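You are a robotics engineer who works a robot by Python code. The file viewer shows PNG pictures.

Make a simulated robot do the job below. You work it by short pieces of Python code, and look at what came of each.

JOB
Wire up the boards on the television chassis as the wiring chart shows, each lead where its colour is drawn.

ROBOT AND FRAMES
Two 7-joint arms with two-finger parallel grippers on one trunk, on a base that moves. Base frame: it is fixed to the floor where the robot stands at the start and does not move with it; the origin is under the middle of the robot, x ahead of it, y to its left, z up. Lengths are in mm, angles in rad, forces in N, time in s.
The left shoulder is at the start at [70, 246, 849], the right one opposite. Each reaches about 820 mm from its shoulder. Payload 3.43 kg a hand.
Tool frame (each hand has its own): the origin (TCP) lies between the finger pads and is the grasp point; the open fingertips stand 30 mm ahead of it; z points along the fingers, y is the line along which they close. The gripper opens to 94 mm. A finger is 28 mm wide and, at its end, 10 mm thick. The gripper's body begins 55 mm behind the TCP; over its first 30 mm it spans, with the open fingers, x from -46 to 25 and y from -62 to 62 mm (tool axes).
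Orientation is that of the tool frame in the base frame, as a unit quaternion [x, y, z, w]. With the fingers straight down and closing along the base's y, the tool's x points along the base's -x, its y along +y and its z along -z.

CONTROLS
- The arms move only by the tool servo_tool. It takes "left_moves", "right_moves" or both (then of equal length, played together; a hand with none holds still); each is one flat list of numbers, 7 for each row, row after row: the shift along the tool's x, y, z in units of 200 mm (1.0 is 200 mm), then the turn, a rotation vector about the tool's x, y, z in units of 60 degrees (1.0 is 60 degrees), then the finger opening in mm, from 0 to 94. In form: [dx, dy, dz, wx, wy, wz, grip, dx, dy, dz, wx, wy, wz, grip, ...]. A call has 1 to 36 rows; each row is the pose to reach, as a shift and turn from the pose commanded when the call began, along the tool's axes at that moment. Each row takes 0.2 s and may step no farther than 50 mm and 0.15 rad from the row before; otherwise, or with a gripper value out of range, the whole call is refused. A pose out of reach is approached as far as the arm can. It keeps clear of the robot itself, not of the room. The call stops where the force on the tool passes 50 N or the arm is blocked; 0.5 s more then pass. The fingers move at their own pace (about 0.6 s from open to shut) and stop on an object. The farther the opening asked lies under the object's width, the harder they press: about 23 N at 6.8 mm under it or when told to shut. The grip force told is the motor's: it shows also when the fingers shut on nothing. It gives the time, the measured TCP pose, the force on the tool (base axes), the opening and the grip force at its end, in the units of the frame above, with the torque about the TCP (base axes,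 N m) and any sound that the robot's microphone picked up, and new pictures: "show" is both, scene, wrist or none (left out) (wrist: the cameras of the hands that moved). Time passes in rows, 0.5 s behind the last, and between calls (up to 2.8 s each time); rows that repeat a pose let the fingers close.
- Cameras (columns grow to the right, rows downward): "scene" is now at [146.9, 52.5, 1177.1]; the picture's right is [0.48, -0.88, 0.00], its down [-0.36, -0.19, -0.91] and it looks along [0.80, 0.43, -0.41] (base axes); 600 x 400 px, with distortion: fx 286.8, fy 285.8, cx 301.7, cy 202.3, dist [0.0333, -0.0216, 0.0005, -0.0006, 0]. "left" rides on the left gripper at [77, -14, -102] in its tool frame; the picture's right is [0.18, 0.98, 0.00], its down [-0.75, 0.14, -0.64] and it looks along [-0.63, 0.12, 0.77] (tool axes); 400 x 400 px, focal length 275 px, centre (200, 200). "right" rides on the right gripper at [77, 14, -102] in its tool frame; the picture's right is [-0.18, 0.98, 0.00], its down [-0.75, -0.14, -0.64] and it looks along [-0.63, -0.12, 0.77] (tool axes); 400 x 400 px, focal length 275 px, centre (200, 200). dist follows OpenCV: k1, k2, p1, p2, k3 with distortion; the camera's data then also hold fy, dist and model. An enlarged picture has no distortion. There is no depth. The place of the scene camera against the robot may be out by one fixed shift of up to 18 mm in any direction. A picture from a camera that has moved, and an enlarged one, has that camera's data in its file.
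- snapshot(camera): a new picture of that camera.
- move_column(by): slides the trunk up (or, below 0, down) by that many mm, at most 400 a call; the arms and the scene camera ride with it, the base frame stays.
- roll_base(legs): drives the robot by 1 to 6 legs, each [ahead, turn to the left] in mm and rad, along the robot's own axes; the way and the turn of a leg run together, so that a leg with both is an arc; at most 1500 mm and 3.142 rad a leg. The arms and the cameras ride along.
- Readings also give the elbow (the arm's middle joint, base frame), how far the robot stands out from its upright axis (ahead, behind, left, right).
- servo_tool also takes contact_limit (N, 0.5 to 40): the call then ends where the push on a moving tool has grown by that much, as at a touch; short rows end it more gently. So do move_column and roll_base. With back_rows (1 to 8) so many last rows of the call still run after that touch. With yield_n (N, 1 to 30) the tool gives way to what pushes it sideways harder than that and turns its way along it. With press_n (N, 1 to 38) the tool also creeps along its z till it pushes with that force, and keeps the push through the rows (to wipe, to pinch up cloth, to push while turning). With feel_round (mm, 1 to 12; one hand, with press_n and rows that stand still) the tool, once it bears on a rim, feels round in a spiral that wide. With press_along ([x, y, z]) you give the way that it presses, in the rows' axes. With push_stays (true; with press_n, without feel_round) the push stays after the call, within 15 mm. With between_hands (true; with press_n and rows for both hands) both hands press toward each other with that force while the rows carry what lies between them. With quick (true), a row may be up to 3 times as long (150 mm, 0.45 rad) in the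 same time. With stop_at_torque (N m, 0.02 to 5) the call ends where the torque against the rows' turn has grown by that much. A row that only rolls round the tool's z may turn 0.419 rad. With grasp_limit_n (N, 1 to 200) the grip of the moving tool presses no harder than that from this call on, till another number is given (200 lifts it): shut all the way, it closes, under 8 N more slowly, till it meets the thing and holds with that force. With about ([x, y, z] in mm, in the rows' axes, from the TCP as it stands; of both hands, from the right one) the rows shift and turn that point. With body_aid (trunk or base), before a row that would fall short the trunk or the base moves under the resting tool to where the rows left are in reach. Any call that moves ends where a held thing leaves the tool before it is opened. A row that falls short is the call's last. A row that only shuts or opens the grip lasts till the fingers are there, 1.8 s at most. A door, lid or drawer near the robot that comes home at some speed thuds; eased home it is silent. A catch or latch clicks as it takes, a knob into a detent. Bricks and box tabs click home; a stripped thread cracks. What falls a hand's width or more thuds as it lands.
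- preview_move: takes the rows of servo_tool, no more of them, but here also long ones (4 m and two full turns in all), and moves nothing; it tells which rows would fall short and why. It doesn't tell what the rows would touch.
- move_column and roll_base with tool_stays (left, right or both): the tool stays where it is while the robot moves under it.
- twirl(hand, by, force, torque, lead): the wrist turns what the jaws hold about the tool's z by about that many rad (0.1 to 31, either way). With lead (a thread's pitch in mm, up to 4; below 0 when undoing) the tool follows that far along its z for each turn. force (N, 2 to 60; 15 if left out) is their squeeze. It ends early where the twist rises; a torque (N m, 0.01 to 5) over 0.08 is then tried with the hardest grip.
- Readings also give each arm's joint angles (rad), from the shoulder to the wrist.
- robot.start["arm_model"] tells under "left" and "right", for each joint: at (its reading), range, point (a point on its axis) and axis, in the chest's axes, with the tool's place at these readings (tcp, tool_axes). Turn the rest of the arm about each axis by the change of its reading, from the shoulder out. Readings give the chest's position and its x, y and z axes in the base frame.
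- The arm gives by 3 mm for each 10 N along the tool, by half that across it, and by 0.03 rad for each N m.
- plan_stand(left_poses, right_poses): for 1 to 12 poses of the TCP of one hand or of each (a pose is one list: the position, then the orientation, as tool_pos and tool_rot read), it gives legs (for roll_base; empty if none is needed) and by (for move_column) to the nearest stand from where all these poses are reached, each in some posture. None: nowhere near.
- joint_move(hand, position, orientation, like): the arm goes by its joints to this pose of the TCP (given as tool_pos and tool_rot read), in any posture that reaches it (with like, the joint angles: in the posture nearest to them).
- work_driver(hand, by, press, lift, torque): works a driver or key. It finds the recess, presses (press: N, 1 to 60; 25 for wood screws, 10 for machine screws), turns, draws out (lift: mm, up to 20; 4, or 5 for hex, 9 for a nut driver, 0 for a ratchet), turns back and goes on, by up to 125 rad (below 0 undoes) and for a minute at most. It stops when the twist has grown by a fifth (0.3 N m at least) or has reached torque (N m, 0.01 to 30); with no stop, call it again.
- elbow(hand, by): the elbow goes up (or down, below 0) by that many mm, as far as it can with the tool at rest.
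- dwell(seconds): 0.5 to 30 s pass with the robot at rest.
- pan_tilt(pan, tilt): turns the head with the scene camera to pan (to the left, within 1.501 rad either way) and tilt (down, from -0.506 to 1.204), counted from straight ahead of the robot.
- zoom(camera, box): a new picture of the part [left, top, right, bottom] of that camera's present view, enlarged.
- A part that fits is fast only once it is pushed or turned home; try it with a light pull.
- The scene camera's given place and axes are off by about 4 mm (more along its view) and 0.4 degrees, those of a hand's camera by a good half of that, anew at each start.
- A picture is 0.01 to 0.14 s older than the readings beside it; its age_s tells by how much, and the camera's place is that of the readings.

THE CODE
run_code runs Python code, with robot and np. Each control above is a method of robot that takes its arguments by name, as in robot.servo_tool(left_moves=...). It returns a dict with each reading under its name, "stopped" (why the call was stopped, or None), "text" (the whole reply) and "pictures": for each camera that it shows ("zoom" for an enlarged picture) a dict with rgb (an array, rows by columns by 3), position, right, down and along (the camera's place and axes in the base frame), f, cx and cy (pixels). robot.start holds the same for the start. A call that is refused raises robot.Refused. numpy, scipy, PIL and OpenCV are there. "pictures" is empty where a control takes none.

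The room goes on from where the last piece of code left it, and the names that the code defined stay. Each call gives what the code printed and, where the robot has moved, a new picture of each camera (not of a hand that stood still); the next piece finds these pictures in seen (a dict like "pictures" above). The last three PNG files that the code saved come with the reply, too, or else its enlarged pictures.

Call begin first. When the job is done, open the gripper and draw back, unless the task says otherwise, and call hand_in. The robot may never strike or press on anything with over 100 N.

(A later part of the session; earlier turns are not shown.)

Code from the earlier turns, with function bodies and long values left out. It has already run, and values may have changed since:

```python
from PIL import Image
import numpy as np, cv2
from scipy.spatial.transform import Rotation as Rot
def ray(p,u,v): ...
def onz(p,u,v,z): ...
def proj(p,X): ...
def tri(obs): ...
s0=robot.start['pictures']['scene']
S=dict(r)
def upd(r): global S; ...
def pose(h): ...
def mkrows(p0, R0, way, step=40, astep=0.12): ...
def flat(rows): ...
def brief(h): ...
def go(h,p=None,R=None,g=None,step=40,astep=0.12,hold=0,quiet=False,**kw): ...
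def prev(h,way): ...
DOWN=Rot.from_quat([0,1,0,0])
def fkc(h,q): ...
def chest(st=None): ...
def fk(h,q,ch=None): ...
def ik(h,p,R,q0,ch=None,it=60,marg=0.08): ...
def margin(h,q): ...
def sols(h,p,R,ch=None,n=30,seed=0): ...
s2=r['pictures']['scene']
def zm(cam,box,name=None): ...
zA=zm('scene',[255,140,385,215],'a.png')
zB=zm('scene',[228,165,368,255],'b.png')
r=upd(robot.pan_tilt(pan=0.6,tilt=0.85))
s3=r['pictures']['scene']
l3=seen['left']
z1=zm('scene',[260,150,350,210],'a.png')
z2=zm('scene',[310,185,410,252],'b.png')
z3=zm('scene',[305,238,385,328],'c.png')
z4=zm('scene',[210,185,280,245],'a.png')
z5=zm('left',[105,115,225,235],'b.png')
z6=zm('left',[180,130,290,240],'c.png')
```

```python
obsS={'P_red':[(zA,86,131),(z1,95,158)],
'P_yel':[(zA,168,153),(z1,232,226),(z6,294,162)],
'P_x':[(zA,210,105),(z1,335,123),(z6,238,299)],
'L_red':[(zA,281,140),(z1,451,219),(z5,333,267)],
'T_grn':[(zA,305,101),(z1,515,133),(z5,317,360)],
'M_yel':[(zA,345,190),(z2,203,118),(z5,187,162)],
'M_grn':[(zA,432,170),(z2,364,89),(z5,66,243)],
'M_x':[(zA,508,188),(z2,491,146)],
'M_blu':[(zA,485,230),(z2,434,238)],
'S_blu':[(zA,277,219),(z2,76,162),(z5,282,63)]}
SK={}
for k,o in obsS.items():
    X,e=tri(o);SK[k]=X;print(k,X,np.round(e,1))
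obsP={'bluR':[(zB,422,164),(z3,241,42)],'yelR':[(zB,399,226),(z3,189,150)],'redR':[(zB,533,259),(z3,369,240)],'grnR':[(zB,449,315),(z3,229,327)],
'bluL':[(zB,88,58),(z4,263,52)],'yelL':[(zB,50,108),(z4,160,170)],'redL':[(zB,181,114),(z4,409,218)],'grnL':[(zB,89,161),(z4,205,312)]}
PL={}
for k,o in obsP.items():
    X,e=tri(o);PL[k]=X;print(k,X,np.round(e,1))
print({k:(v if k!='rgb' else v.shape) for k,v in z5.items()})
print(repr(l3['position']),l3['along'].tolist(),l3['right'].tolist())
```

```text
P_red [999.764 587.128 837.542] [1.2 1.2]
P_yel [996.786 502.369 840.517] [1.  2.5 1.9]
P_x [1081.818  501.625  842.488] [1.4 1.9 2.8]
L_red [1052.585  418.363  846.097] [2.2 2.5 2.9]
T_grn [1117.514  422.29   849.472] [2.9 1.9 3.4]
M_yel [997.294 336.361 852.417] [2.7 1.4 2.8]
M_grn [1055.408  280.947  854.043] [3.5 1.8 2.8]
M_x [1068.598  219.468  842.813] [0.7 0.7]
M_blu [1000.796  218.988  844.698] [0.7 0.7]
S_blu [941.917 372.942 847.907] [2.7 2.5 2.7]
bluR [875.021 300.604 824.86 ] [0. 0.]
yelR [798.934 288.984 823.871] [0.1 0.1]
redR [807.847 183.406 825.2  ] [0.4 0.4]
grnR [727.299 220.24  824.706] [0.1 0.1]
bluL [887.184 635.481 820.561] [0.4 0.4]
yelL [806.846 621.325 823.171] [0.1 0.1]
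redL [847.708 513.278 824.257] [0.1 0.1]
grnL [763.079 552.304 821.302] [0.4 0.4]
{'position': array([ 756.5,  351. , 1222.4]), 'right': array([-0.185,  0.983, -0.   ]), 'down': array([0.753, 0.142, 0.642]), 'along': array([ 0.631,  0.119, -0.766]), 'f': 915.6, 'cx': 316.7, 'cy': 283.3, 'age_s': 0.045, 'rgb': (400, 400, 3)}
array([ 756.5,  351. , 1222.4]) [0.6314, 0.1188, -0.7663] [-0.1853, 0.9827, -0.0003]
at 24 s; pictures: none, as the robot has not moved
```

```python
import time
def RT(sgn,th,yaw=0):
    th=np.radians(th)
    z=np.array([0,sgn*np.sin(th),-np.cos(th)]);x=np.array([0,sgn*np.cos(th),np.sin(th)])
    return Rot.from_euler('z',yaw,degrees=True)*Rot.from_matrix(np.c_[x,np.cross(z,x),z])
tests={}
for k,X in PL.items():
    s=1 if k[-1]=='L' else -1
    R=RT(s,60);tests['pick '+k]=(np.r_[X[:2],815]-R.apply([-8,0,25]),R)
for k,s in [('P_red',-1),('P_yel',1),('P_yel',-1),('L_red',1),('L_red',-1),('T_grn',1),('T_grn',-1),('M_yel',-1),('M_grn',-1),('M_blu',-1),('M_blu',1),('S_blu',1)]:
    R=RT(s,-30);tests['ins %s %d'%(k,s)]=(np.r_[SK[k][:2],860]-R.apply([0,0,22]),R)
t0=time.time()
for h,c in (('left',[371,83,1178]),('left',[420,83,1080]),('right',[420,300,1100])):
    print(h,c)
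    for k,(p,R) in tests.items():
        ss=sols(h,p,R,ch=(np.array(c,float),np.eye(3)),n=10)
        if ss: print('  ',k,len(ss),ss[0],round(margin(h,ss[0]),2),fk(h,ss[0],(np.array(c,float),np.eye(3)))[2][3])
        else: print('  ',k,'none')
print(time.time()-t0)
```

```text
left [371, 83, 1178]
   pick bluR 4 [ 1.204  1.024  1.351  1.362  2.426  1.172 -2.256] 0.44 [ 602.297  561.421 1109.271]
   pick yelR 2 [ 1.116  1.232  1.388  1.697  2.39   0.997 -2.178] 0.47 [ 549.72   592.601 1119.004]
   pick redR 6 [ 0.979  1.04   1.566  1.76   2.215  0.781 -1.833] 0.65 [ 583.773  563.849 1081.972]
   pick grnR 6 [ 0.869  1.295  1.556  2.012  2.252  0.713 -1.933] 0.5 [ 522.754  599.681 1108.427]
   pick bluL 6 [ 1.717  0.681  0.472  1.346 -1.571 -1.611 -0.148] 1.08 [ 675.758  500.925 1186.005]
   pick yelL 4 [ 1.19   1.161  1.308  1.709 -1.865 -2.161  0.008] 0.7 [ 569.514  583.366 1118.337]
   pick redL 4 [ 0.986  0.876  1.618  1.609 -1.625 -2.602  0.288] 0.26 [ 615.331  532.583 1064.425]
   pick grnL 4 [ 1.299  1.111  1.125  1.917 -1.603 -2.418  0.396] 0.44 [ 584.422  576.741 1124.825]
   ins P_red -1 6 [ 1.494  0.686  1.209  0.838  0.801  1.593 -1.766] 0.8 [ 681.148  490.936 1149.206]
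   ins P_yel 1 none
   ins P_yel -1 4 [ 1.498  0.637  1.25   1.008  0.693  1.74  -1.635] 0.97 [ 689.076  478.753 1150.624]
   ins L_red 1 none
   ins L_red -1 6 [ 1.393  0.12   1.311  0.283  0.743  1.724 -1.838] 0.25 [ 725.866  335.205 1119.193]
   ins T_grn 1 none
   ins T_grn -1 none
   ins M_yel -1 4 [ 1.434  0.338  1.369  0.964  0.538  1.982 -1.54 ] 0.74 [ 720.316  397.563 1133.767]
   ins M_grn -1 none
   ins M_blu -1 4 [ 1.366 -0.049  1.475  0.581  0.417  2.067 -1.601] 0.35 [ 722.063  285.376 1116.953]
   ins M_blu 1 6 [ 1.674  0.422  0.867  1.006 -0.198 -1.104 -1.165] 0.82 [ 714.878  426.988 1187.323]
   ins S_blu 1 6 [ 1.577  0.927  1.153  1.26  -0.509 -1.275 -1.159] 1.23 [ 636.59   544.381 1167.343]
left [420, 83, 1080]
   pick bluR 4 [ 1.102  1.322  1.68   1.778  2.199  1.182 -1.951] 0.66 [ 580.484  602.564 1037.888]
   pick yelR 2 [ 0.973  1.53   1.717  2.07   2.237  1.039 -1.933] 0.44 [ 526.418  617.299 1060.567]
   pick redR 5 [ 0.92   1.279  1.795  2.141  2.014  0.807 -1.504] 0.37 [ 582.356  598.126 1018.087]
   pick grnR 5 [ 0.932  1.588  1.644  2.379  2.163  0.739 -1.715] 0.13 [ 510.972  619.211 1067.217]
   pick bluL 6 [ 2.228  0.376 -0.093  1.77  -1.358 -1.282 -0.142] 0.74 [ 720.451  437.935 1220.57 ]
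   pick yelL 5 [ 2.4    0.827  0.004  2.086 -1.55  -1.773  0.116] 0.43 [ 644.272  542.201 1204.639]
   pick redL 5 [ 2.105  0.712  0.447  2.003 -1.218 -2.097  0.339] 0.51 [ 699.494  508.464 1173.084]
   pick grnL 4 [ 1.952  1.304  0.64   2.29  -1.282 -2.679  0.592] 0.18 [ 585.593  603.779 1092.837]
   ins P_red -1 6 [ 1.581  0.988  1.449  1.301  0.45   1.996 -1.907] 0.87 [ 673.974  554.652 1078.463]
   ins P_yel 1 5 [ 1.88   0.946  0.859  0.973 -0.12  -1.665 -1.281] 0.94 [ 674.563  550.825 1118.763]
   ins P_yel -1 5 [ 1.593  0.895  1.436  1.421  0.412  2.133 -1.792] 0.73 [ 693.996  536.705 1080.704]
   ins L_red 1 5 [ 1.687  0.745  1.159  0.819 -0.237 -1.678 -1.129] 0.78 [ 721.018  505.469 1095.168]
   ins L_red -1 5 [ 1.608  0.552  1.386  1.097  0.499  2.116 -1.764] 0.75 [ 751.763  456.17  1084.528]
   ins T_grn 1 none
   ins T_grn -1 none
   ins M_yel -1 6 [ 1.568  0.556  1.472  1.391  0.345  2.361 -1.654] 0.5 [ 751.421  456.897 1076.439]
   ins M_grn -1 5 [ 1.565  0.219  1.45   0.908  0.416  2.264 -1.729] 0.6 [ 778.921  363.147 1074.905]
   ins M_blu -1 4 [ 1.528  0.222  1.525  1.155  0.261  2.484 -1.655] 0.38 [ 778.564  363.886 1066.573]
   ins M_blu 1 6 [ 2.014  0.591  0.785  1.424 -0.246 -1.074 -0.993] 0.95 [ 726.729  472.973 1169.285]
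   ins S_blu 1 5 [ 1.97   1.127  0.959  1.605 -0.494 -1.364 -0.957] 0.91 [ 631.321  580.213 1121.409]
right [420, 300, 1100]
   pick bluR none
   pick yelR none
   pick redR 1 [ 1.824 -0.145  0.835  1.607 -0.406 -2.371  0.858] 0.26 [ 769.134  117.133 1151.968]
   pick grnR 1 [ 1.844 -0.281  0.895  1.712 -0.273 -2.325  1.034] 0.12 [ 756.55   156.152 1155.604]
   pick bluL 2 [ 0.9   -0.321  1.999  0.894  1.147  0.855 -1.047] 0.08 [706.135 170.676 944.411]
   pick yelL 6 [ 1.568 -0.228  1.06   1.337  2.53   0.05  -0.876] 0.17 [ 766.04   144.254 1084.978]
   pick redL 6 [ 0.702  0.142  2.035  1.573  0.958  0.977 -0.864] 0.53 [687.532  38.888 886.967]
   pick grnL 5 [ 0.471  0.031  2.043  1.728  0.568  1.077 -0.734] 0.43 [633.654  71.163 847.657]
   ins P_red -1 none
   ins P_yel 1 none
   ins P_yel -1 5 [ 1.454 -0.277  1.587  0.588 -0.936 -1.318 -0.432] 0.12 [ 758.479  161.334 1069.118]
   ins L_red 1 none
   ins L_red -1 4 [ 1.645 -0.259  0.832  0.441  0.008 -1.279 -0.807] 0.14 [ 764.869  148.952 1100.584]
   ins T_grn 1 none
   ins T_grn -1 none
   ins M_yel -1 5 [ 1.208  0.297  1.956  1.258 -1.184 -1.562 -0.269] 0.61 [ 760.232   -4.94  1009.584]
   ins M_grn -1 6 [ 1.811  0.179  0.849  0.96  -0.105 -1.133 -0.95 ] 0.58 [ 775.095   23.853 1149.86 ]
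   ins M_blu -1 6 [ 1.93   0.485  0.853  1.393 -0.316 -0.995 -0.921] 0.89 [ 746.29   -61.576 1175.592]
   ins M_blu 1 7 [ 1.472  0.03   1.551  0.961  0.222  2.468 -1.641] 0.39 [ 778.705   74.434 1070.854]
   ins S_blu 1 none
14.406083822250366
at 24 s; pictures: none, as the robot has not moved
```

```python
print('handle tip',tri([(s0,150,150),(s2,148,192)]),'plate top',tri([(s0,155,120),(s2,159,147)]))
print('chart TL',tri([(s0,302,62),(s2,285,52)]),'chart TR',tri([(s0,424,60),(s2,399,66),(s3,473,62)]),'chart BR',tri([(s2,384,150),(s3,424,175)]))
print('bench RR',tri([(s2,393,175),(s3,432,208)]),'FR',tri([(s2,353,253),(s3,354,350)]),'FL',tri([(s2,211,203),(s3,184,228),(s0,208,207)]))
r=upd(robot.elbow(hand='left',by=-120)); brief('left'); print(S['left_joint angles'],S['stands out'])
```

```text
handle tip (array([ 493.57 ,  609.773, 1038.695]), [19.86573175221957, 19.865731752219524]) plate top (array([ 613.709,  712.109, 1074.612]), [1.1061563520246118, 1.1061563520246098])
chart TL (array([1159.174,  600.594, 1217.993]), [1.2096959313336422, 1.209695931333799]) chart TR (array([1171.701,  190.76 , 1215.564]), [0.5745835396338368, 3.0655266291772914, 2.5257343711957723]) chart BR (array([1189.9  ,  187.689,  899.072]), [1.13007183035707, 1.1300718303571717])
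bench RR (array([1179.35 ,  129.461,  802.641]), [0.33063227169693393, 0.330632271696907]) FR (array([687.686, 141.588, 833.484]), [2.284282760413337, 2.284282760413279]) FL (array([705.344, 675.887, 811.661]), [0.9638336135736629, 0.5603352564910942, 0.5852648546043008])
left t 26.2 pos [ 832.7  365.8 1121.6] z [ 0.002  0.    -1.   ] y [-0.002  1.    -0.   ] F [0.1, -0.2, -0.5] w 94.1 gf 0.1 elb [556.7, 557.3, 1323.2] stop None
[2.576, 0.963, 0.752, 1.892, -0.501, -1.806, 1.25] [517.0, 272.0, 552.0, 557.0]
at 26 s; pictures: scene
```

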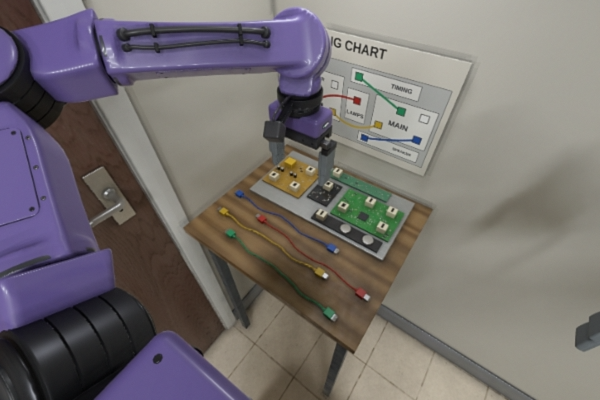

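```python
r=upd(robot.roll_base(legs=[[0,-0.62],[58,0],[0,0.22]]))
print(r['text'])
r=upd(robot.pan_tilt(pan=0.9,tilt=0.85)); s4=r['pictures']['scene']
CAMT=np.array([77,-14,-102.])
def lookpose(X,R,d):
    # TCP so that camera axis passes through X at distance d
    al=R.apply([-0.6314,0.1188,0.7663])
    return np.array(X,float)-al*d-R.apply(CAMT)
R=RT(1,30);p=lookpose([1000,300,845],R,230);print(p)
print(prev('left',[(p,R,94)])['text'])
for q in sols('left',p,R,n=12): print(q,fk('left',q)[2][3])
```

```text
time: 30.4
left_tool_pos: [953.2, 134.6, 1122.3]
left_tool_rot: [0.194, 0.981, 0.0, 0.0]
left_wrist_force: [0.1, 0.3, 1.1]
left_wrist_torque: [-0.02, 0.02, -0.03]
left_width: 94.1
left_grasp_force: 0.1
left_joint angles: [2.581, 0.962, 0.747, 1.892, -0.497, -1.805, 1.246]
left_elbow: [771.3, 415.8, 1323.7]
right_tool_pos: [706.2, -306.1, 1119.4]
right_tool_rot: [0.194, 0.981, 0.001, 0.001]
right_wrist_force: [0.4, 0.8, 0.7]
right_wrist_torque: [0.0, 0.05, 0.01]
right_width: 93.9
right_grasp_force: 0.0
right_joint angles: [2.456, 1.031, 1.018, 2.131, 1.443, 1.887, -2.773]
right_elbow: [410.2, -466.2, 1300.2]
trunk travel left (down, up): [-760.0, 80.0]
robot x, y, heading: [417.8, 54.0, -0.388]
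stands out: [518.0, 272.0, 552.0, 557.0]
chest position: [420.0, 50.4, 1179.5]
chest axes: [[0.9244, -0.3815, -0.0005], [0.3815, 0.9244, 0.0002], [0.0004, -0.0004, 1.0]]
head pan, tilt: [0.6, 0.85]
[986.676 321.957 943.413]
every row is in reach
[2.353 1.15  0.434 1.89  0.842 1.87  1.97 ] [ 779.74   448.881 1252.   ]
[ 0.655  1.273  2.401  1.89  -0.109  2.632  1.305] [ 756.288  471.345 1110.453]
[ 2.239 -0.278 -0.592  1.889  0.359 -0.698 -1.388] [ 773.485  102.418 1335.611]
[ 2.224 -0.3   -0.612  1.89   0.415 -0.703 -1.427] [ 772.284   96.56  1331.337]
[ 0.587  1.248  2.486  1.89  -0.194  2.694  1.234] [ 754.741  469.717 1101.868]
at 32 s; pictures: scene, right, left
```

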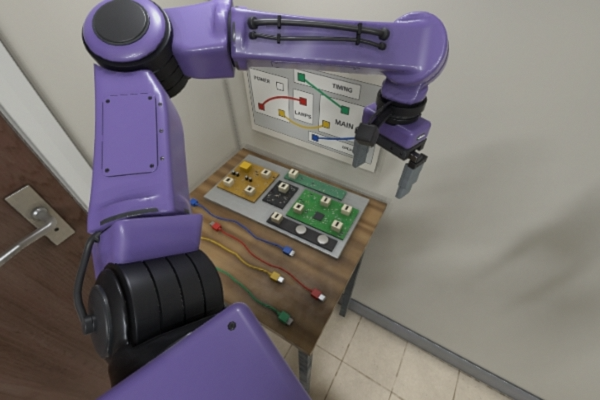

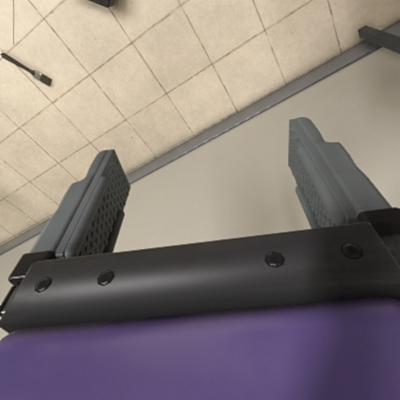

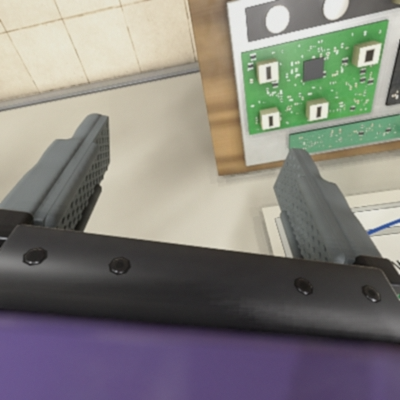

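```python
R=RT(1,25);p=lookpose([1000,270,845],R,240);print(p)
go('left',[960,250,1060],RT(1,15))
r=go('left',p,R,hold=1,show='wrist');print(S['left_joint angles'],S['stands out'])
V={}
V['v1']=r['pictures']['left']
def zat(cam,pic,X,half=34,name=None):
    u,v=proj(pic,X);H,W=pic['rgb'].shape[:2]
    hw=half*W/H
    u=np.clip(u,hw,W-hw);v=np.clip(v,half,H-half)
    return zm(cam,[round(u-hw),round(v-half),round(u+hw),round(v+half)],name)
def sheet(ims,name,cols=3):
    ims=[i['rgb'] if isinstance(i,dict) else i for i in ims]
    H=max(i.shape[0] for i in ims);W=max(i.shape[1] for i in ims)
    rows=(len(ims)+cols-1)//cols;cols=min(cols,len(ims))
    o=np.zeros((rows*H,cols*W,3),np.uint8)
    for k,i in enumerate(ims): o[(k//cols)*H:(k//cols)*H+i.shape[0],(k%cols)*W:(k%cols)*W+i.shape[1]]=i
    Image.fromarray(o).save(name)
Z={}
ks=['M_yel','M_grn','S_blu','L_red','T_grn']
for k in ks: Z['v1',k]=zat('left',V['v1'],SK[k])
sheet([Z['v1',k] for k in ks],'a.png')
```

```text
[985.488 302.935 950.738]
left t 34.4 pos [ 960.6  250.4 1058.3] z [ 0.004  0.261 -0.965] y [ 1.    -0.006  0.002] F [0.6, 0.3, -0.6] w 94.1 gf 0.1 elb [758.3, 470.2, 1245.8] stop None
left t 36.1 pos [984.  303.2 950.2] z [-0.003  0.423 -0.906] y [ 1.     0.003 -0.002] F [-0.5, 1.0, -0.3] w 94.1 gf 0.1 elb [772.6, 462.9, 1226.6] stop None
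[2.194, 1.258, 0.7, 1.904, -1.08, -1.979, 0.058] [515.0, 272.0, 590.0, 556.0]
at 36 s; pictures: scene, left, a.png
```

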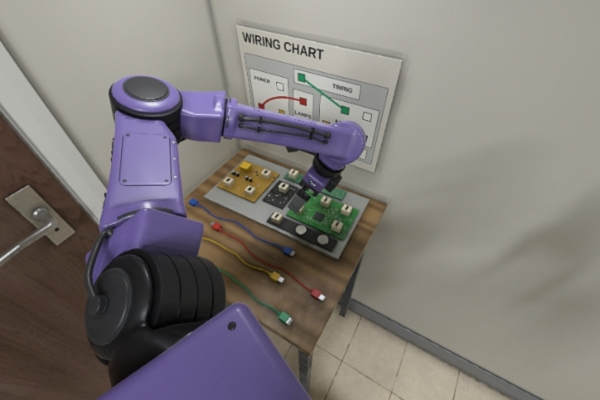

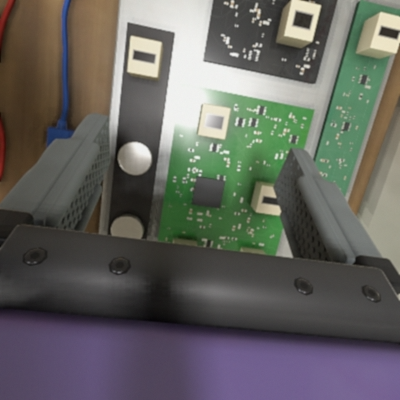

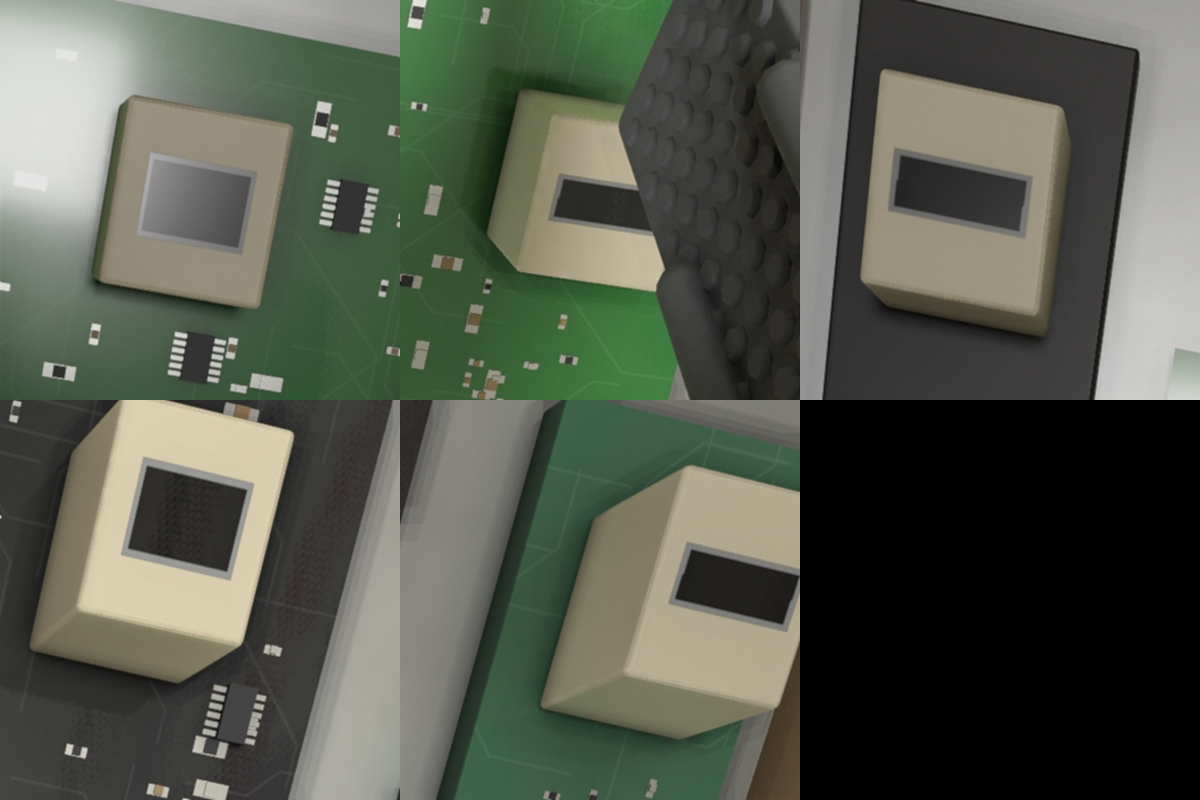

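```python
def crop(p,box,s=4):
    im=p['rgb'] if isinstance(p,dict) else p
    return cv2.resize(im[box[1]:box[3],box[0]:box[2]],None,fx=s,fy=s,interpolation=cv2.INTER_CUBIC)
sheet([crop(Z['v1','S_blu'],[70,120,250,260]),crop(Z['v1','T_grn'],[220,120,400,260]),crop(Z['v1','L_red'],[100,45,280,185]),crop(Z['v1','M_yel'],[110,130,290,270])],'a.png',2)
```

```text
at 36 s; pictures: a.png
```

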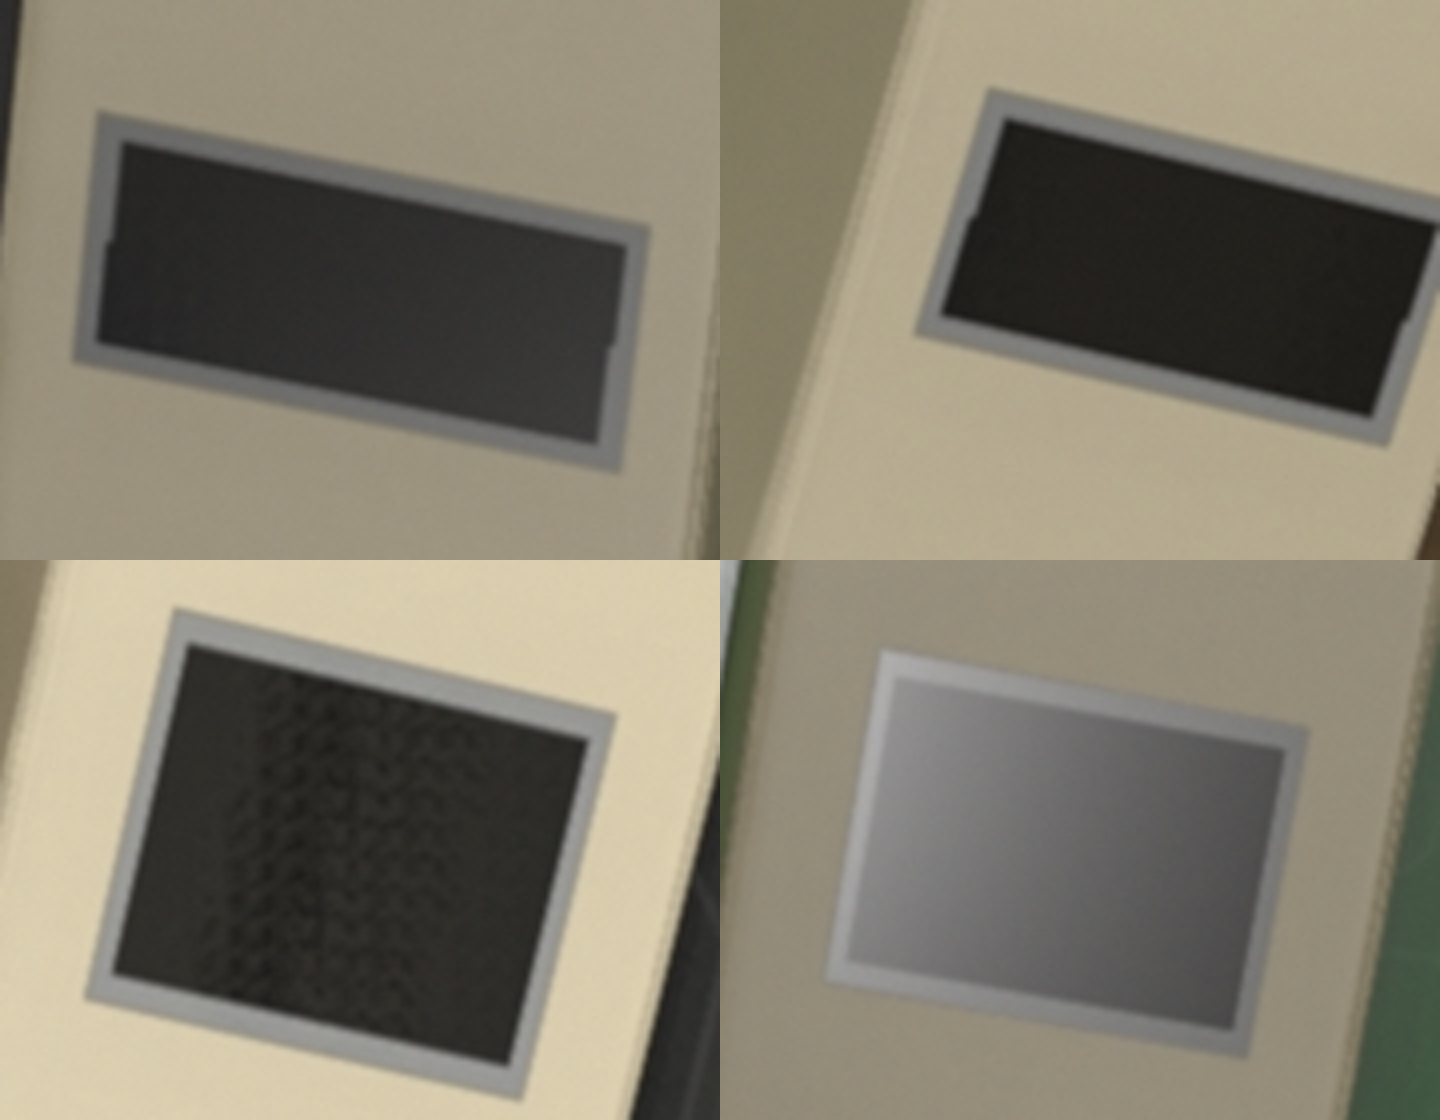

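```python
ST={}
def survey(name,items,half=34):
    pic=robot.snapshot(camera='left')['pictures']['left'];V[name]=pic;ST[name]=dict(S)
    got=[]
    for k,X in items.items():
        u,v=proj(pic,X)
        vis=(20<u<380 and 20<v<85) or (125<u<265 and 20<v<215)
        if vis:
            Z[name,k]=zat('left',pic,X,half);got.append(k)
    print(name,got);return got
ST['v1']=dict(S)
R=RT(1,25)
G={}
for name,p in [('v2',[1010,190,950]),('v3',[1050,330,950]),('v4',[1000,480,950])]:
    go('left',p,R,hold=2);G[name]=survey(name,SK)
sheet([V[n] for n in ('v2','v3','v4')],'a.png')
sheet([Z[n,k] for n in ('v2','v3','v4') for k in G[n]],'b.png',5)
```

```text
left t 37.5 pos [1011.9  190.2  951.3] z [-0.003  0.42  -0.908] y [ 1.     0.002 -0.002] F [-0.1, -0.2, 0.7] w 94.1 gf 0.0 elb [836.8, 365.8, 1251.9] stop None
v2 ['M_grn', 'M_x', 'M_blu']
left t 39.0 pos [1048.   328.5  950.5] z [ 0.002  0.426 -0.905] y [ 1.    -0.003  0.001] F [-0.1, -0.5, 0.0] w 94.1 gf 0.1 elb [795.8, 440.6, 1227.2] stop None
v3 ['L_red', 'T_grn', 'M_yel', 'S_blu']
left t 40.5 pos [1000.9  479.3  948.9] z [ 0.003  0.419 -0.908] y [1.    0.003 0.005] F [-0.3, -0.6, 0.1] w 94.1 gf 0.1 elb [687.1, 522.9, 1152.6] stop None
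v4 ['P_yel']
at 40 s; pictures: scene, left, a.png, b.png
```

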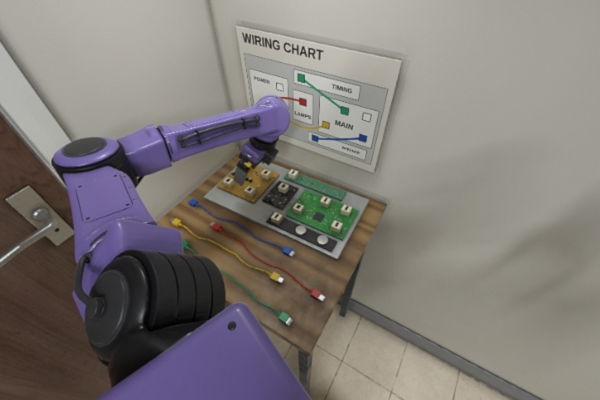

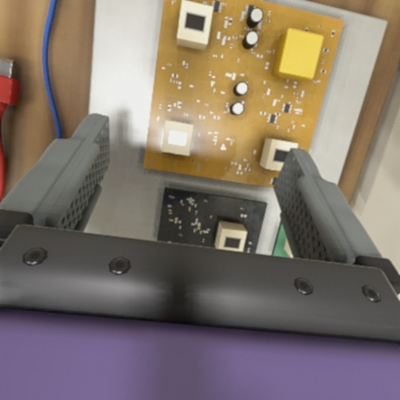

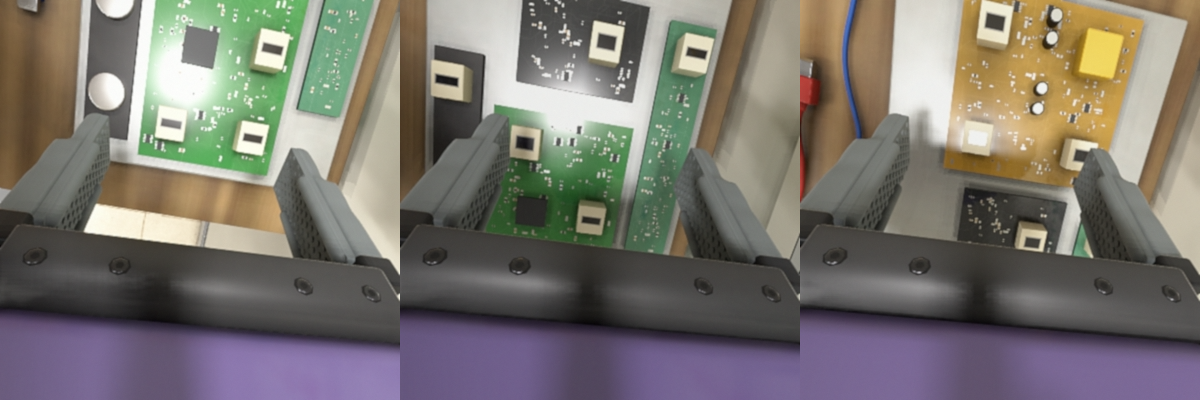

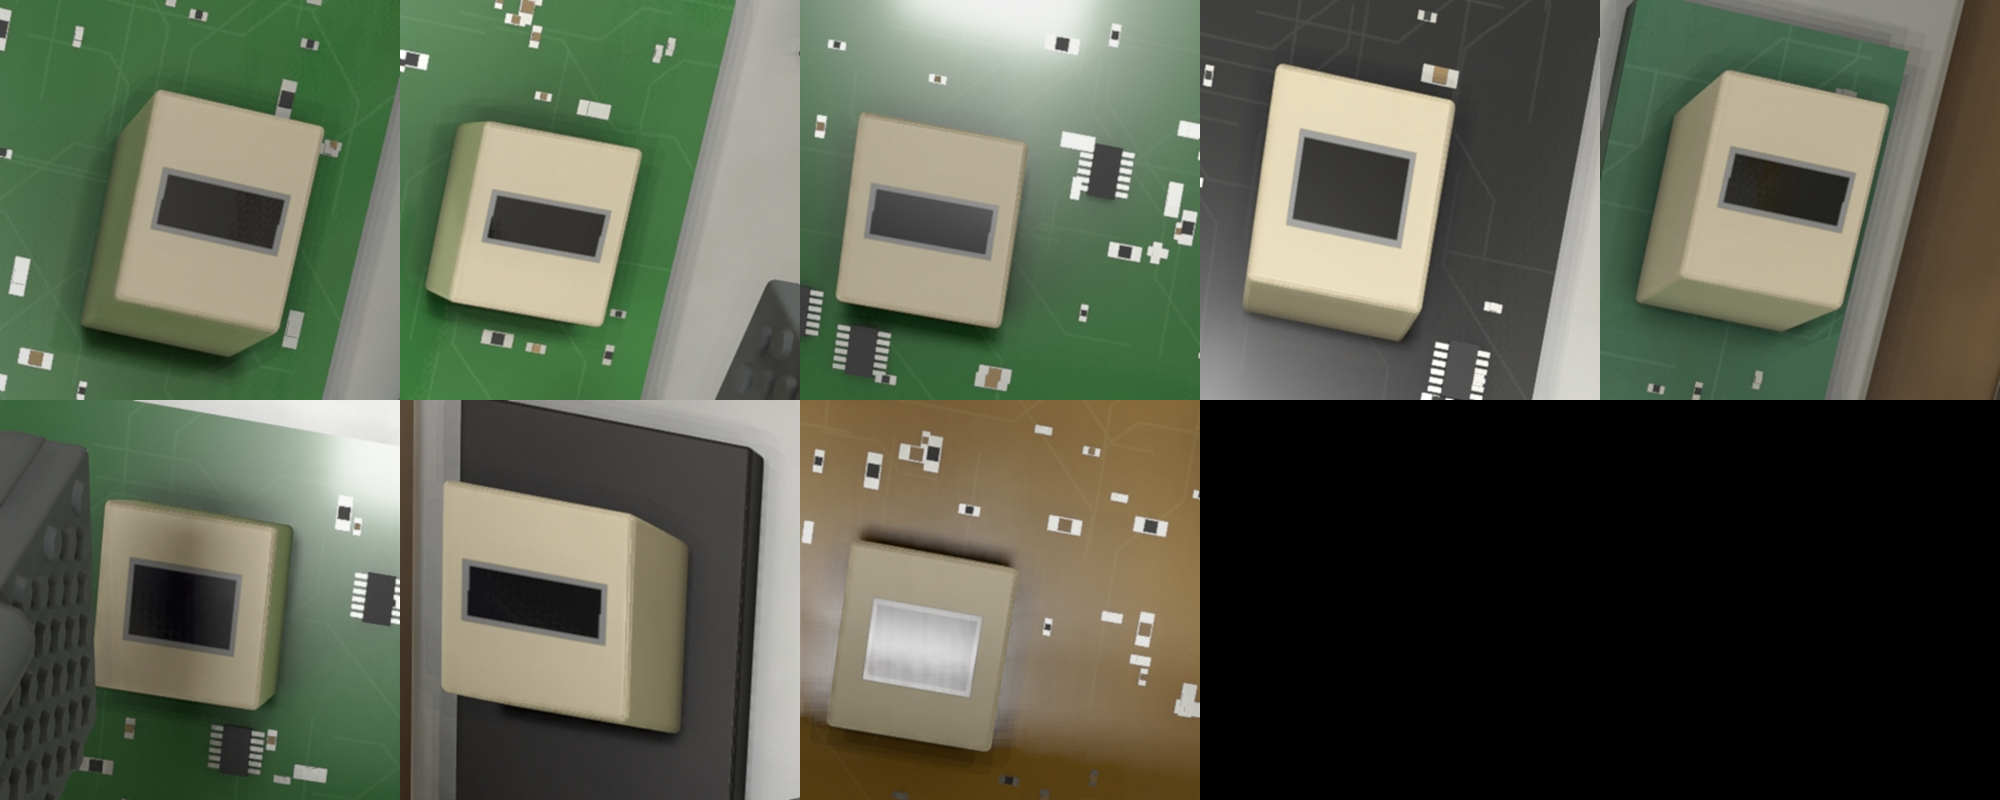

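```python
Z['v4','P_red']=zat('left',V['v4'],SK['P_red']);G['v4'].append('P_red')
ALL={**SK,**PL}
for name,p,R in [('v5',[1040,500,940],RT(1,15)),('v6',[960,540,940],RT(1,35)),('v7',[850,540,930],RT(1,25)),('v8',[780,540,930],RT(1,25))]:
    go('left',p,R,hold=2);G[name]=survey(name,ALL,40 if name in('v7','v8') else 34)
ns=('v5','v6','v7','v8')
sheet([V[n] for n in ns],'a.png',4)
sheet([Z[n,k] for n in ns for k in G[n]],'b.png',4)
```

```text
left t 41.5 pos [1040.   499.6  939.2] z [-0.004  0.257 -0.967] y [ 1.    -0.004 -0.005] F [-0.5, 1.2, 0.5] w 94.1 gf 0.0 elb [712.5, 509.0, 1173.8] stop None
v5 ['P_yel', 'P_x']
left t 42.7 pos [960.3 543.2 938.9] z [ 0.001  0.577 -0.817] y [1.    0.005 0.004] F [-0.1, 0.5, 0.5] w 94.1 gf 0.2 elb [640.5, 528.6, 1123.6] stop None
v6 ['P_red', 'bluL']
left t 44.1 pos [849.5 538.7 931.3] z [ 0.002  0.421 -0.907] y [ 1.    -0.002  0.001] F [0.0, 0.2, 0.2] w 94.1 gf 0.1 elb [517.1, 517.0, 1077.9] stop None
v7 ['bluL', 'yelL', 'redL']
left t 45.4 pos [779.5 540.  933.2] z [ 0.002  0.421 -0.907] y [ 1.    -0.002  0.001] F [0.3, 0.8, 0.0] w 94.1 gf 0.0 elb [448.0, 502.3, 1109.1] stop None
v8 ['bluL', 'yelL', 'redL', 'grnL']
at 45 s; pictures: scene, left, a.png, b.png
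```

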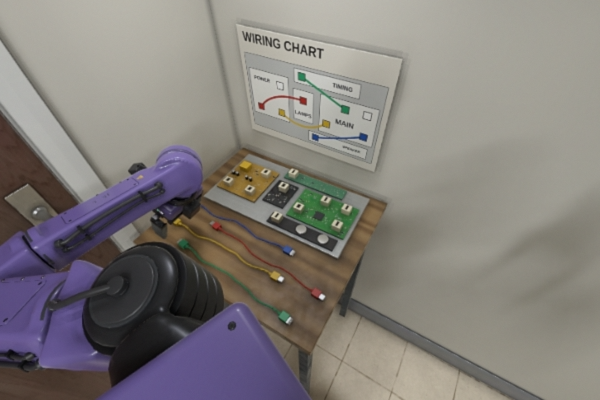

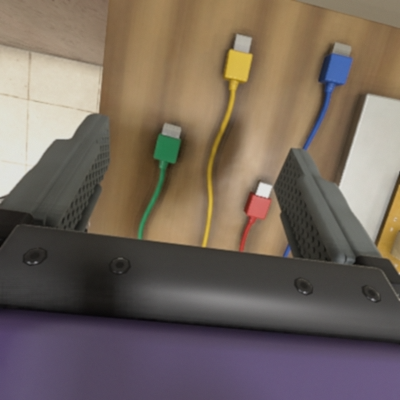

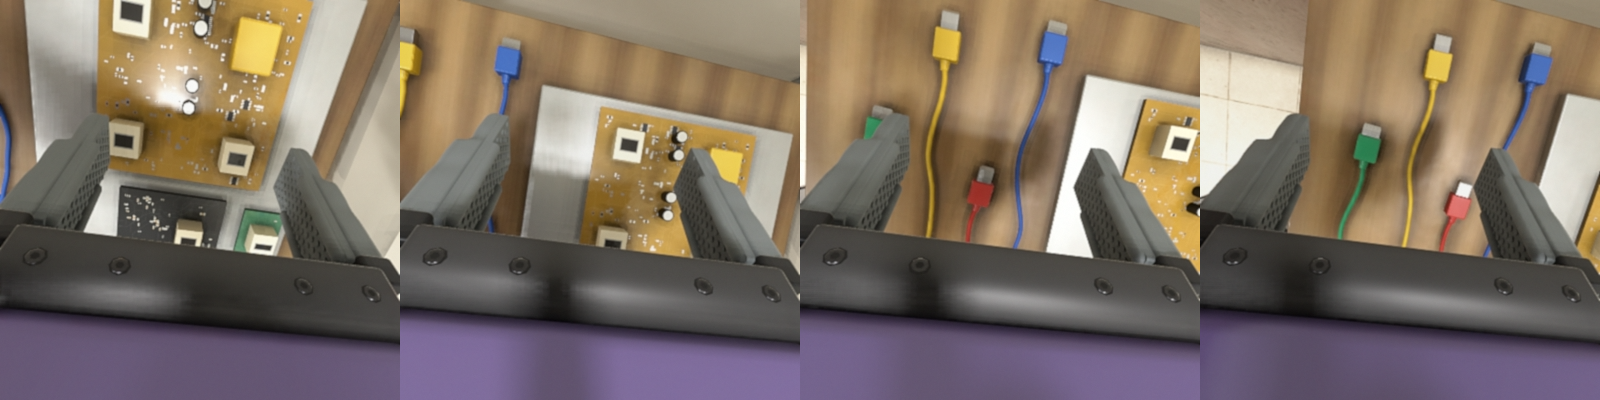

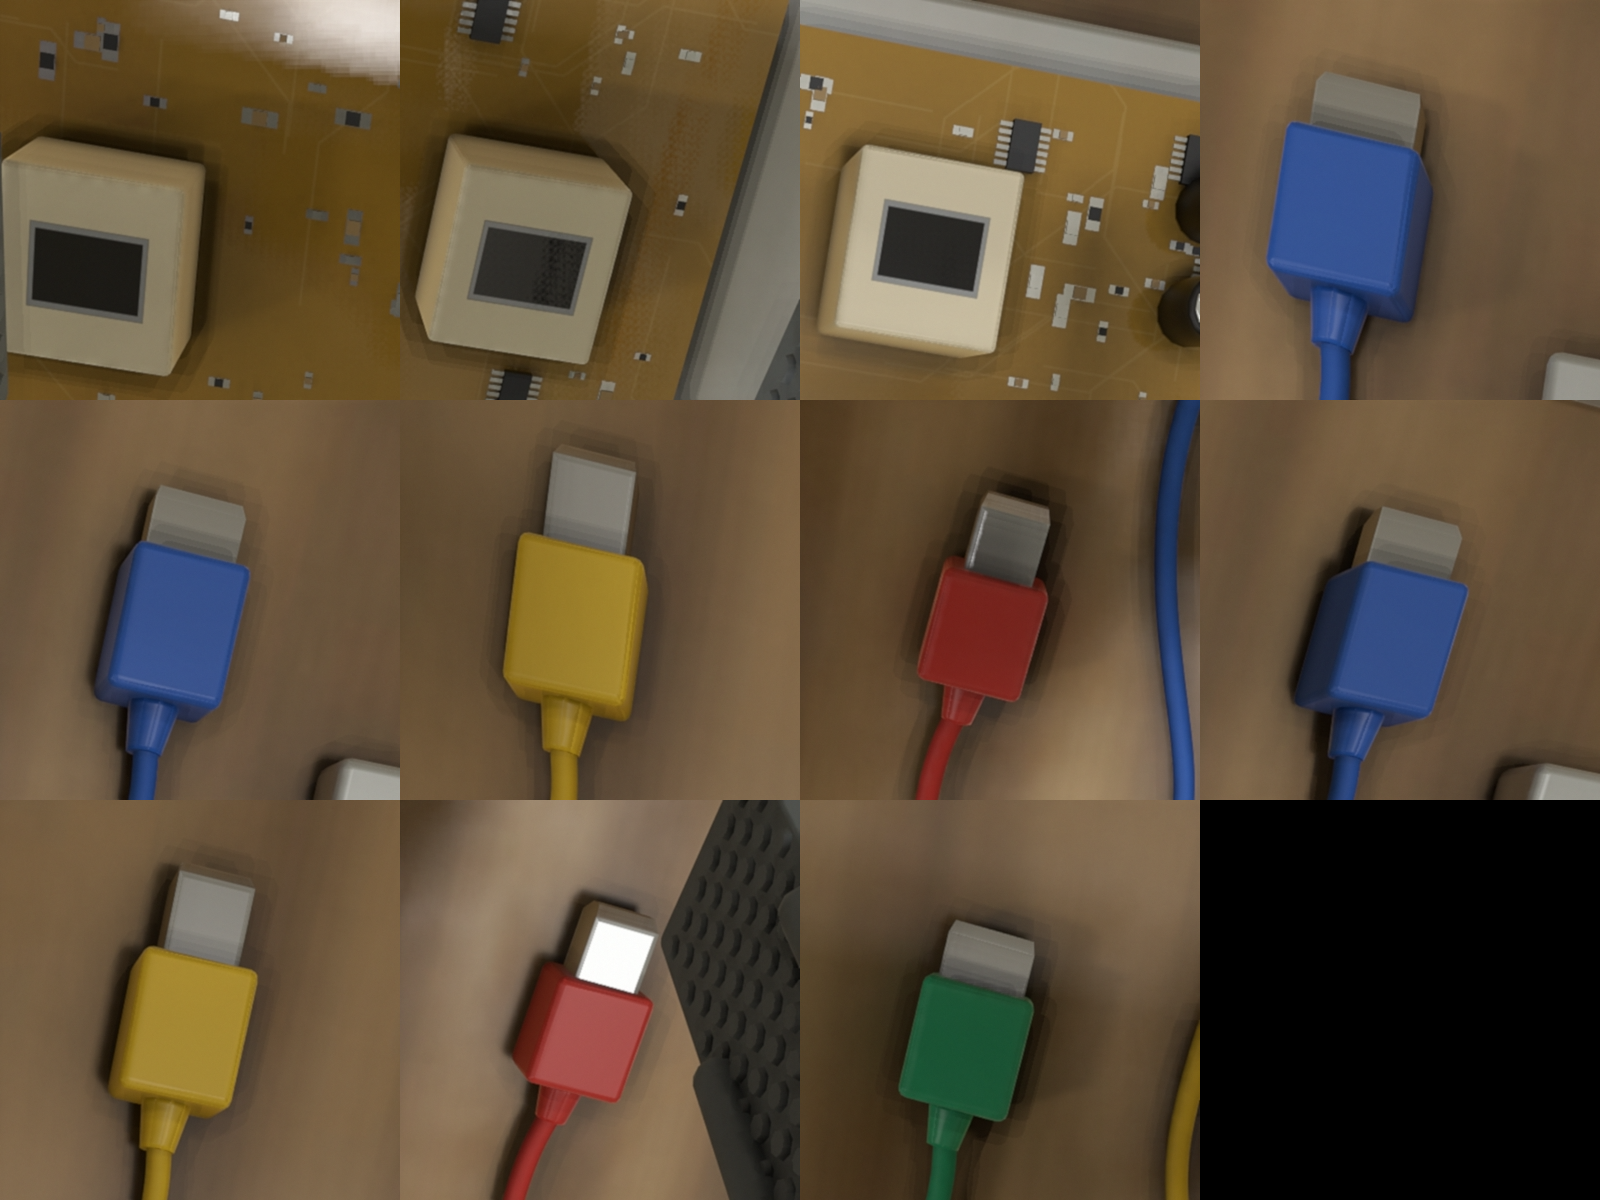

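```python
go('left',[860,420,960],RT(1,25))
for name,p,R in [('v9',[850,250,930],RT(1,25)),('v10',[800,140,930],RT(1,25)),('v11',[790,130,900],RT(1,55))]:
    print(prev('left',[(p,R,94)])['text'])
    go('left',p,R,hold=2);G[name]=survey(name,ALL,40)
ns=('v9','v10','v11')
sheet([V[n] for n in ns],'a.png',4)
sheet([Z[n,k] for n in ns for k in G[n]],'b.png',4)
print(S['left_joint angles'])
```

```text
left t 46.9 pos [861.1 419.7 958. ] z [-0.003  0.428 -0.904] y [ 1.     0.003 -0.002] F [-0.2, 0.6, -0.1] w 94.1 gf 0.0 elb [600.2, 541.3, 1165.0] stop None
every row is in reach
left t 48.5 pos [850.5 250.9 930.3] z [-0.002  0.422 -0.906] y [ 1.    -0.001 -0.003] F [0.7, -0.5, 0.9] w 94.1 gf 0.1 elb [754.9, 486.0, 1171.5] stop None
v9 ['bluR', 'yelR']
every row is in reach
left t 50.1 pos [797.7 140.9 929.7] z [-0.001  0.421 -0.907] y [ 1.    -0.001 -0.002] F [0.4, 0.5, 0.1] w 94.1 gf 0.1 elb [833.6, 386.9, 1176.2] stop None
v10 ['redR', 'grnR']
every row is in reach
left t 52.0 pos [790.9 127.4 900.8] z [ 0.002  0.817 -0.576] y [1.    0.002 0.006] F [-0.1, -0.1, -0.4] w 94.1 gf 0.0 elb [868.4, 240.0, 1198.8] stop None
v11 ['bluR', 'yelR', 'redR']
[1.681, 0.433, 0.929, 1.984, -0.475, -2.423, 1.269]
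at 52 s; pictures: scene, left, a.png, b.png
```

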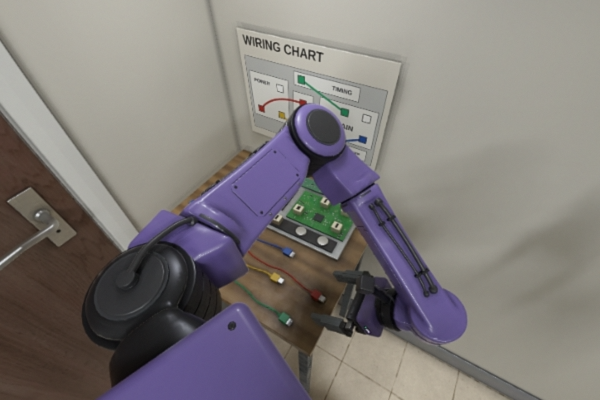

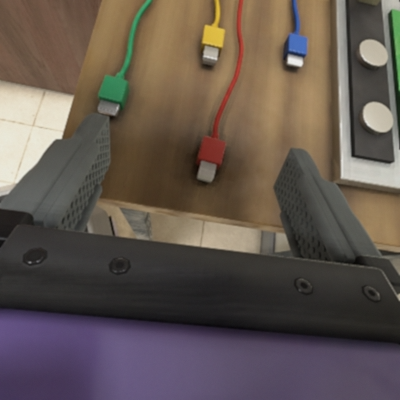

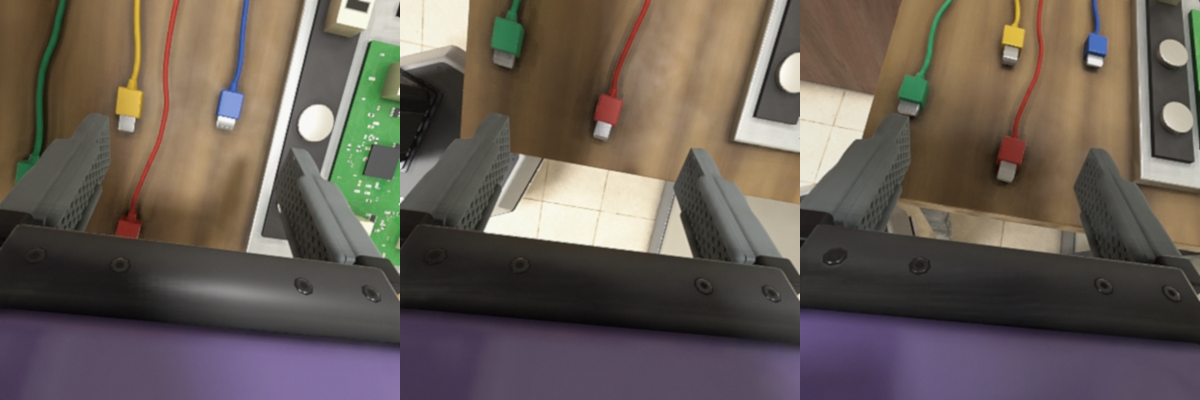

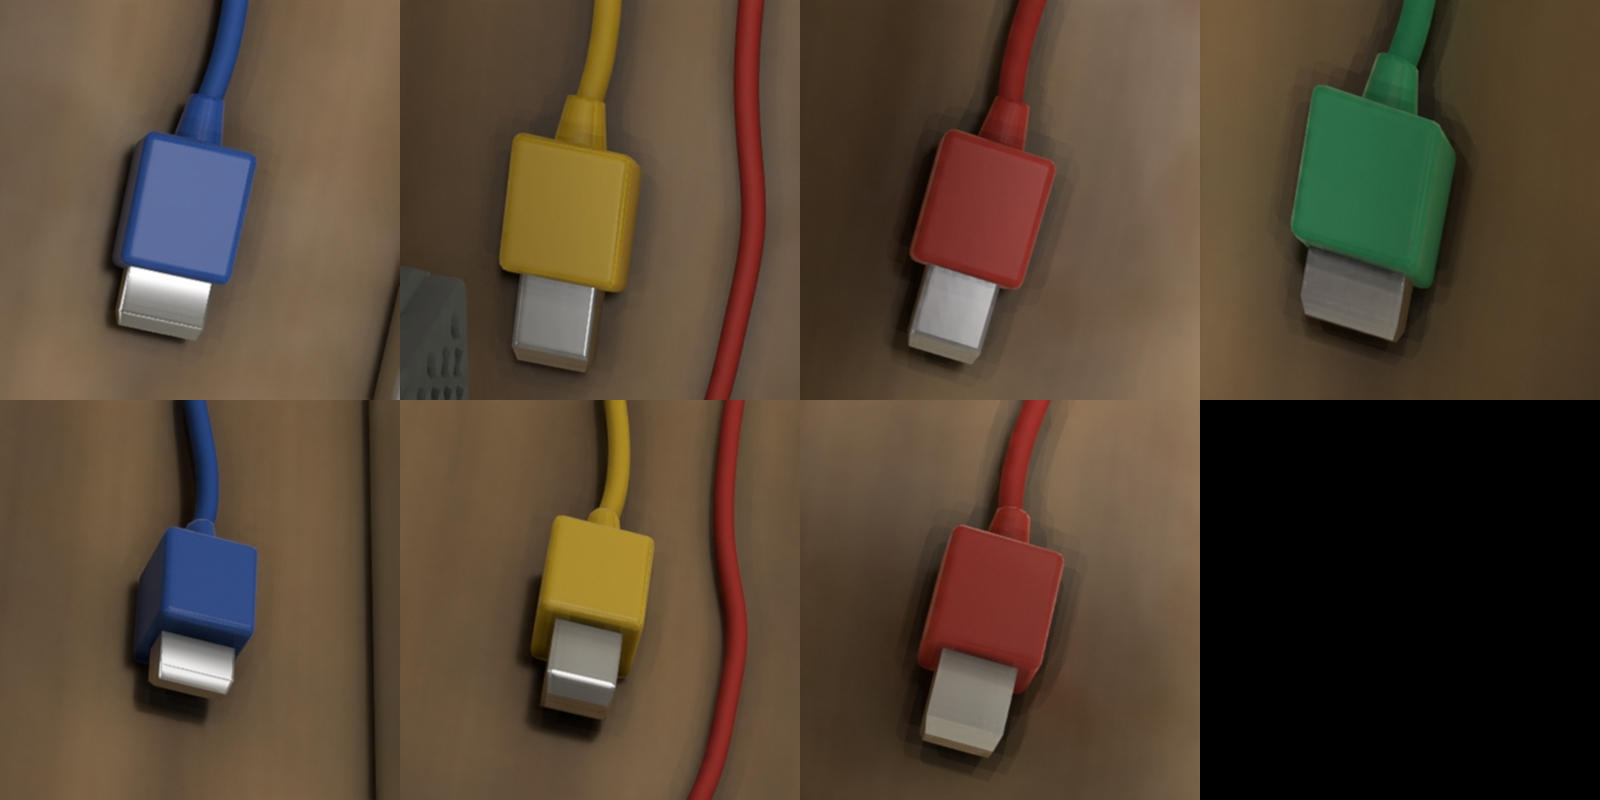

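```python
from scipy import ndimage as ndi
def projN(p,X):
    X=np.atleast_2d(X)-p['position']
    z=X@p['along'];return np.c_[p['cx']+p['f']*(X@p['right'])/z,p['cy']+p['f']*(X@p['down'])/z]
def quadfit(mask):
    cs,_=cv2.findContours(mask.astype(np.uint8),cv2.RETR_EXTERNAL,cv2.CHAIN_APPROX_NONE)
    c=max(cs,key=cv2.contourArea);hull=cv2.convexHull(c)
    for e in np.arange(2,30,1.):
        a=cv2.approxPolyDP(hull,e,True)
        if len(a)==4:break
    a=a[:,0].astype(float);c=c[:,0].astype(float);L=[];cen=a.mean(0)
    for i in range(4):
        p,q=a[i],a[(i+1)%4];d=q-p;n=np.linalg.norm(d);d/=n;nn=np.array([-d[1],d[0]])
        t=(c-p)@d;s=(c-p)@nn;m=(t>0.12*n)&(t<0.88*n)&(abs(s)<4)
        vx,vy,x0,y0=cv2.fitLine(c[m].astype(np.float32),cv2.DIST_HUBER,0,.01,.01).ravel()
        nn=np.array([-vy,vx]);
        if nn@(np.array([x0,y0])-cen)<0:nn=-nn
        L.append((nn,nn@[x0,y0]+0.5))
    return np.array([np.linalg.solve(np.array([L[i-1][0],L[i][0]]),[L[i-1][1],L[i][1]]) for i in range(4)])+0.5
def detsock(z,X):
    im=cv2.GaussianBlur(z['rgb'].astype(np.float32),(0,0),1.0)
    u,v=projN(z,X)[0]
    ch=(im[...,0]-im[...,2])/(im.sum(2)+30)
    best=None
    for th in (0.03,0.025,0.035,0.02):
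        m=ndi.binary_opening(ch<th,iterations=2);m=ndi.binary_fill_holes(m)
        lab,n=ndi.label(m)
        for i in range(1,n+1):
            mm=lab==i;A=mm.sum()
            if not 3000<A<20000: continue
            cy,cx=ndi.center_of_mass(mm)
            if np.hypot(cx-u,cy-v)>110: continue
            try:q=quadfit(mm)
            except Exception as e: continue
            fill=A/cv2.contourArea(q.astype(np.float32))
            if abs(fill-1)<0.03 and q.min()>2 and q.max()<398: return q
    return None
DET={};ims=[]
for (n,k),z in Z.items():
    if k in SK:
        q=detsock(z,SK[k]);im=z['rgb'].copy()
        if q is not None and (n,k)!=('v1','M_grn'):
            DET[n,k]=q;cv2.polylines(im,[np.round((q-.5)*16).astype(np.int32)],True,(255,0,0),1,cv2.LINE_AA,4)
        cv2.putText(im,n+k,(5,20),0,.7,(255,255,0),2);ims.append(im)
sheet(ims,'a.png',5);print(DET.keys())
```

```text
dict_keys([('v1', 'L_red'), ('v3', 'M_yel'), ('v3', 'S_blu'), ('v4', 'P_yel'), ('v4', 'P_red'), ('v6', 'P_red')])
at 52 s; pictures: a.png
```

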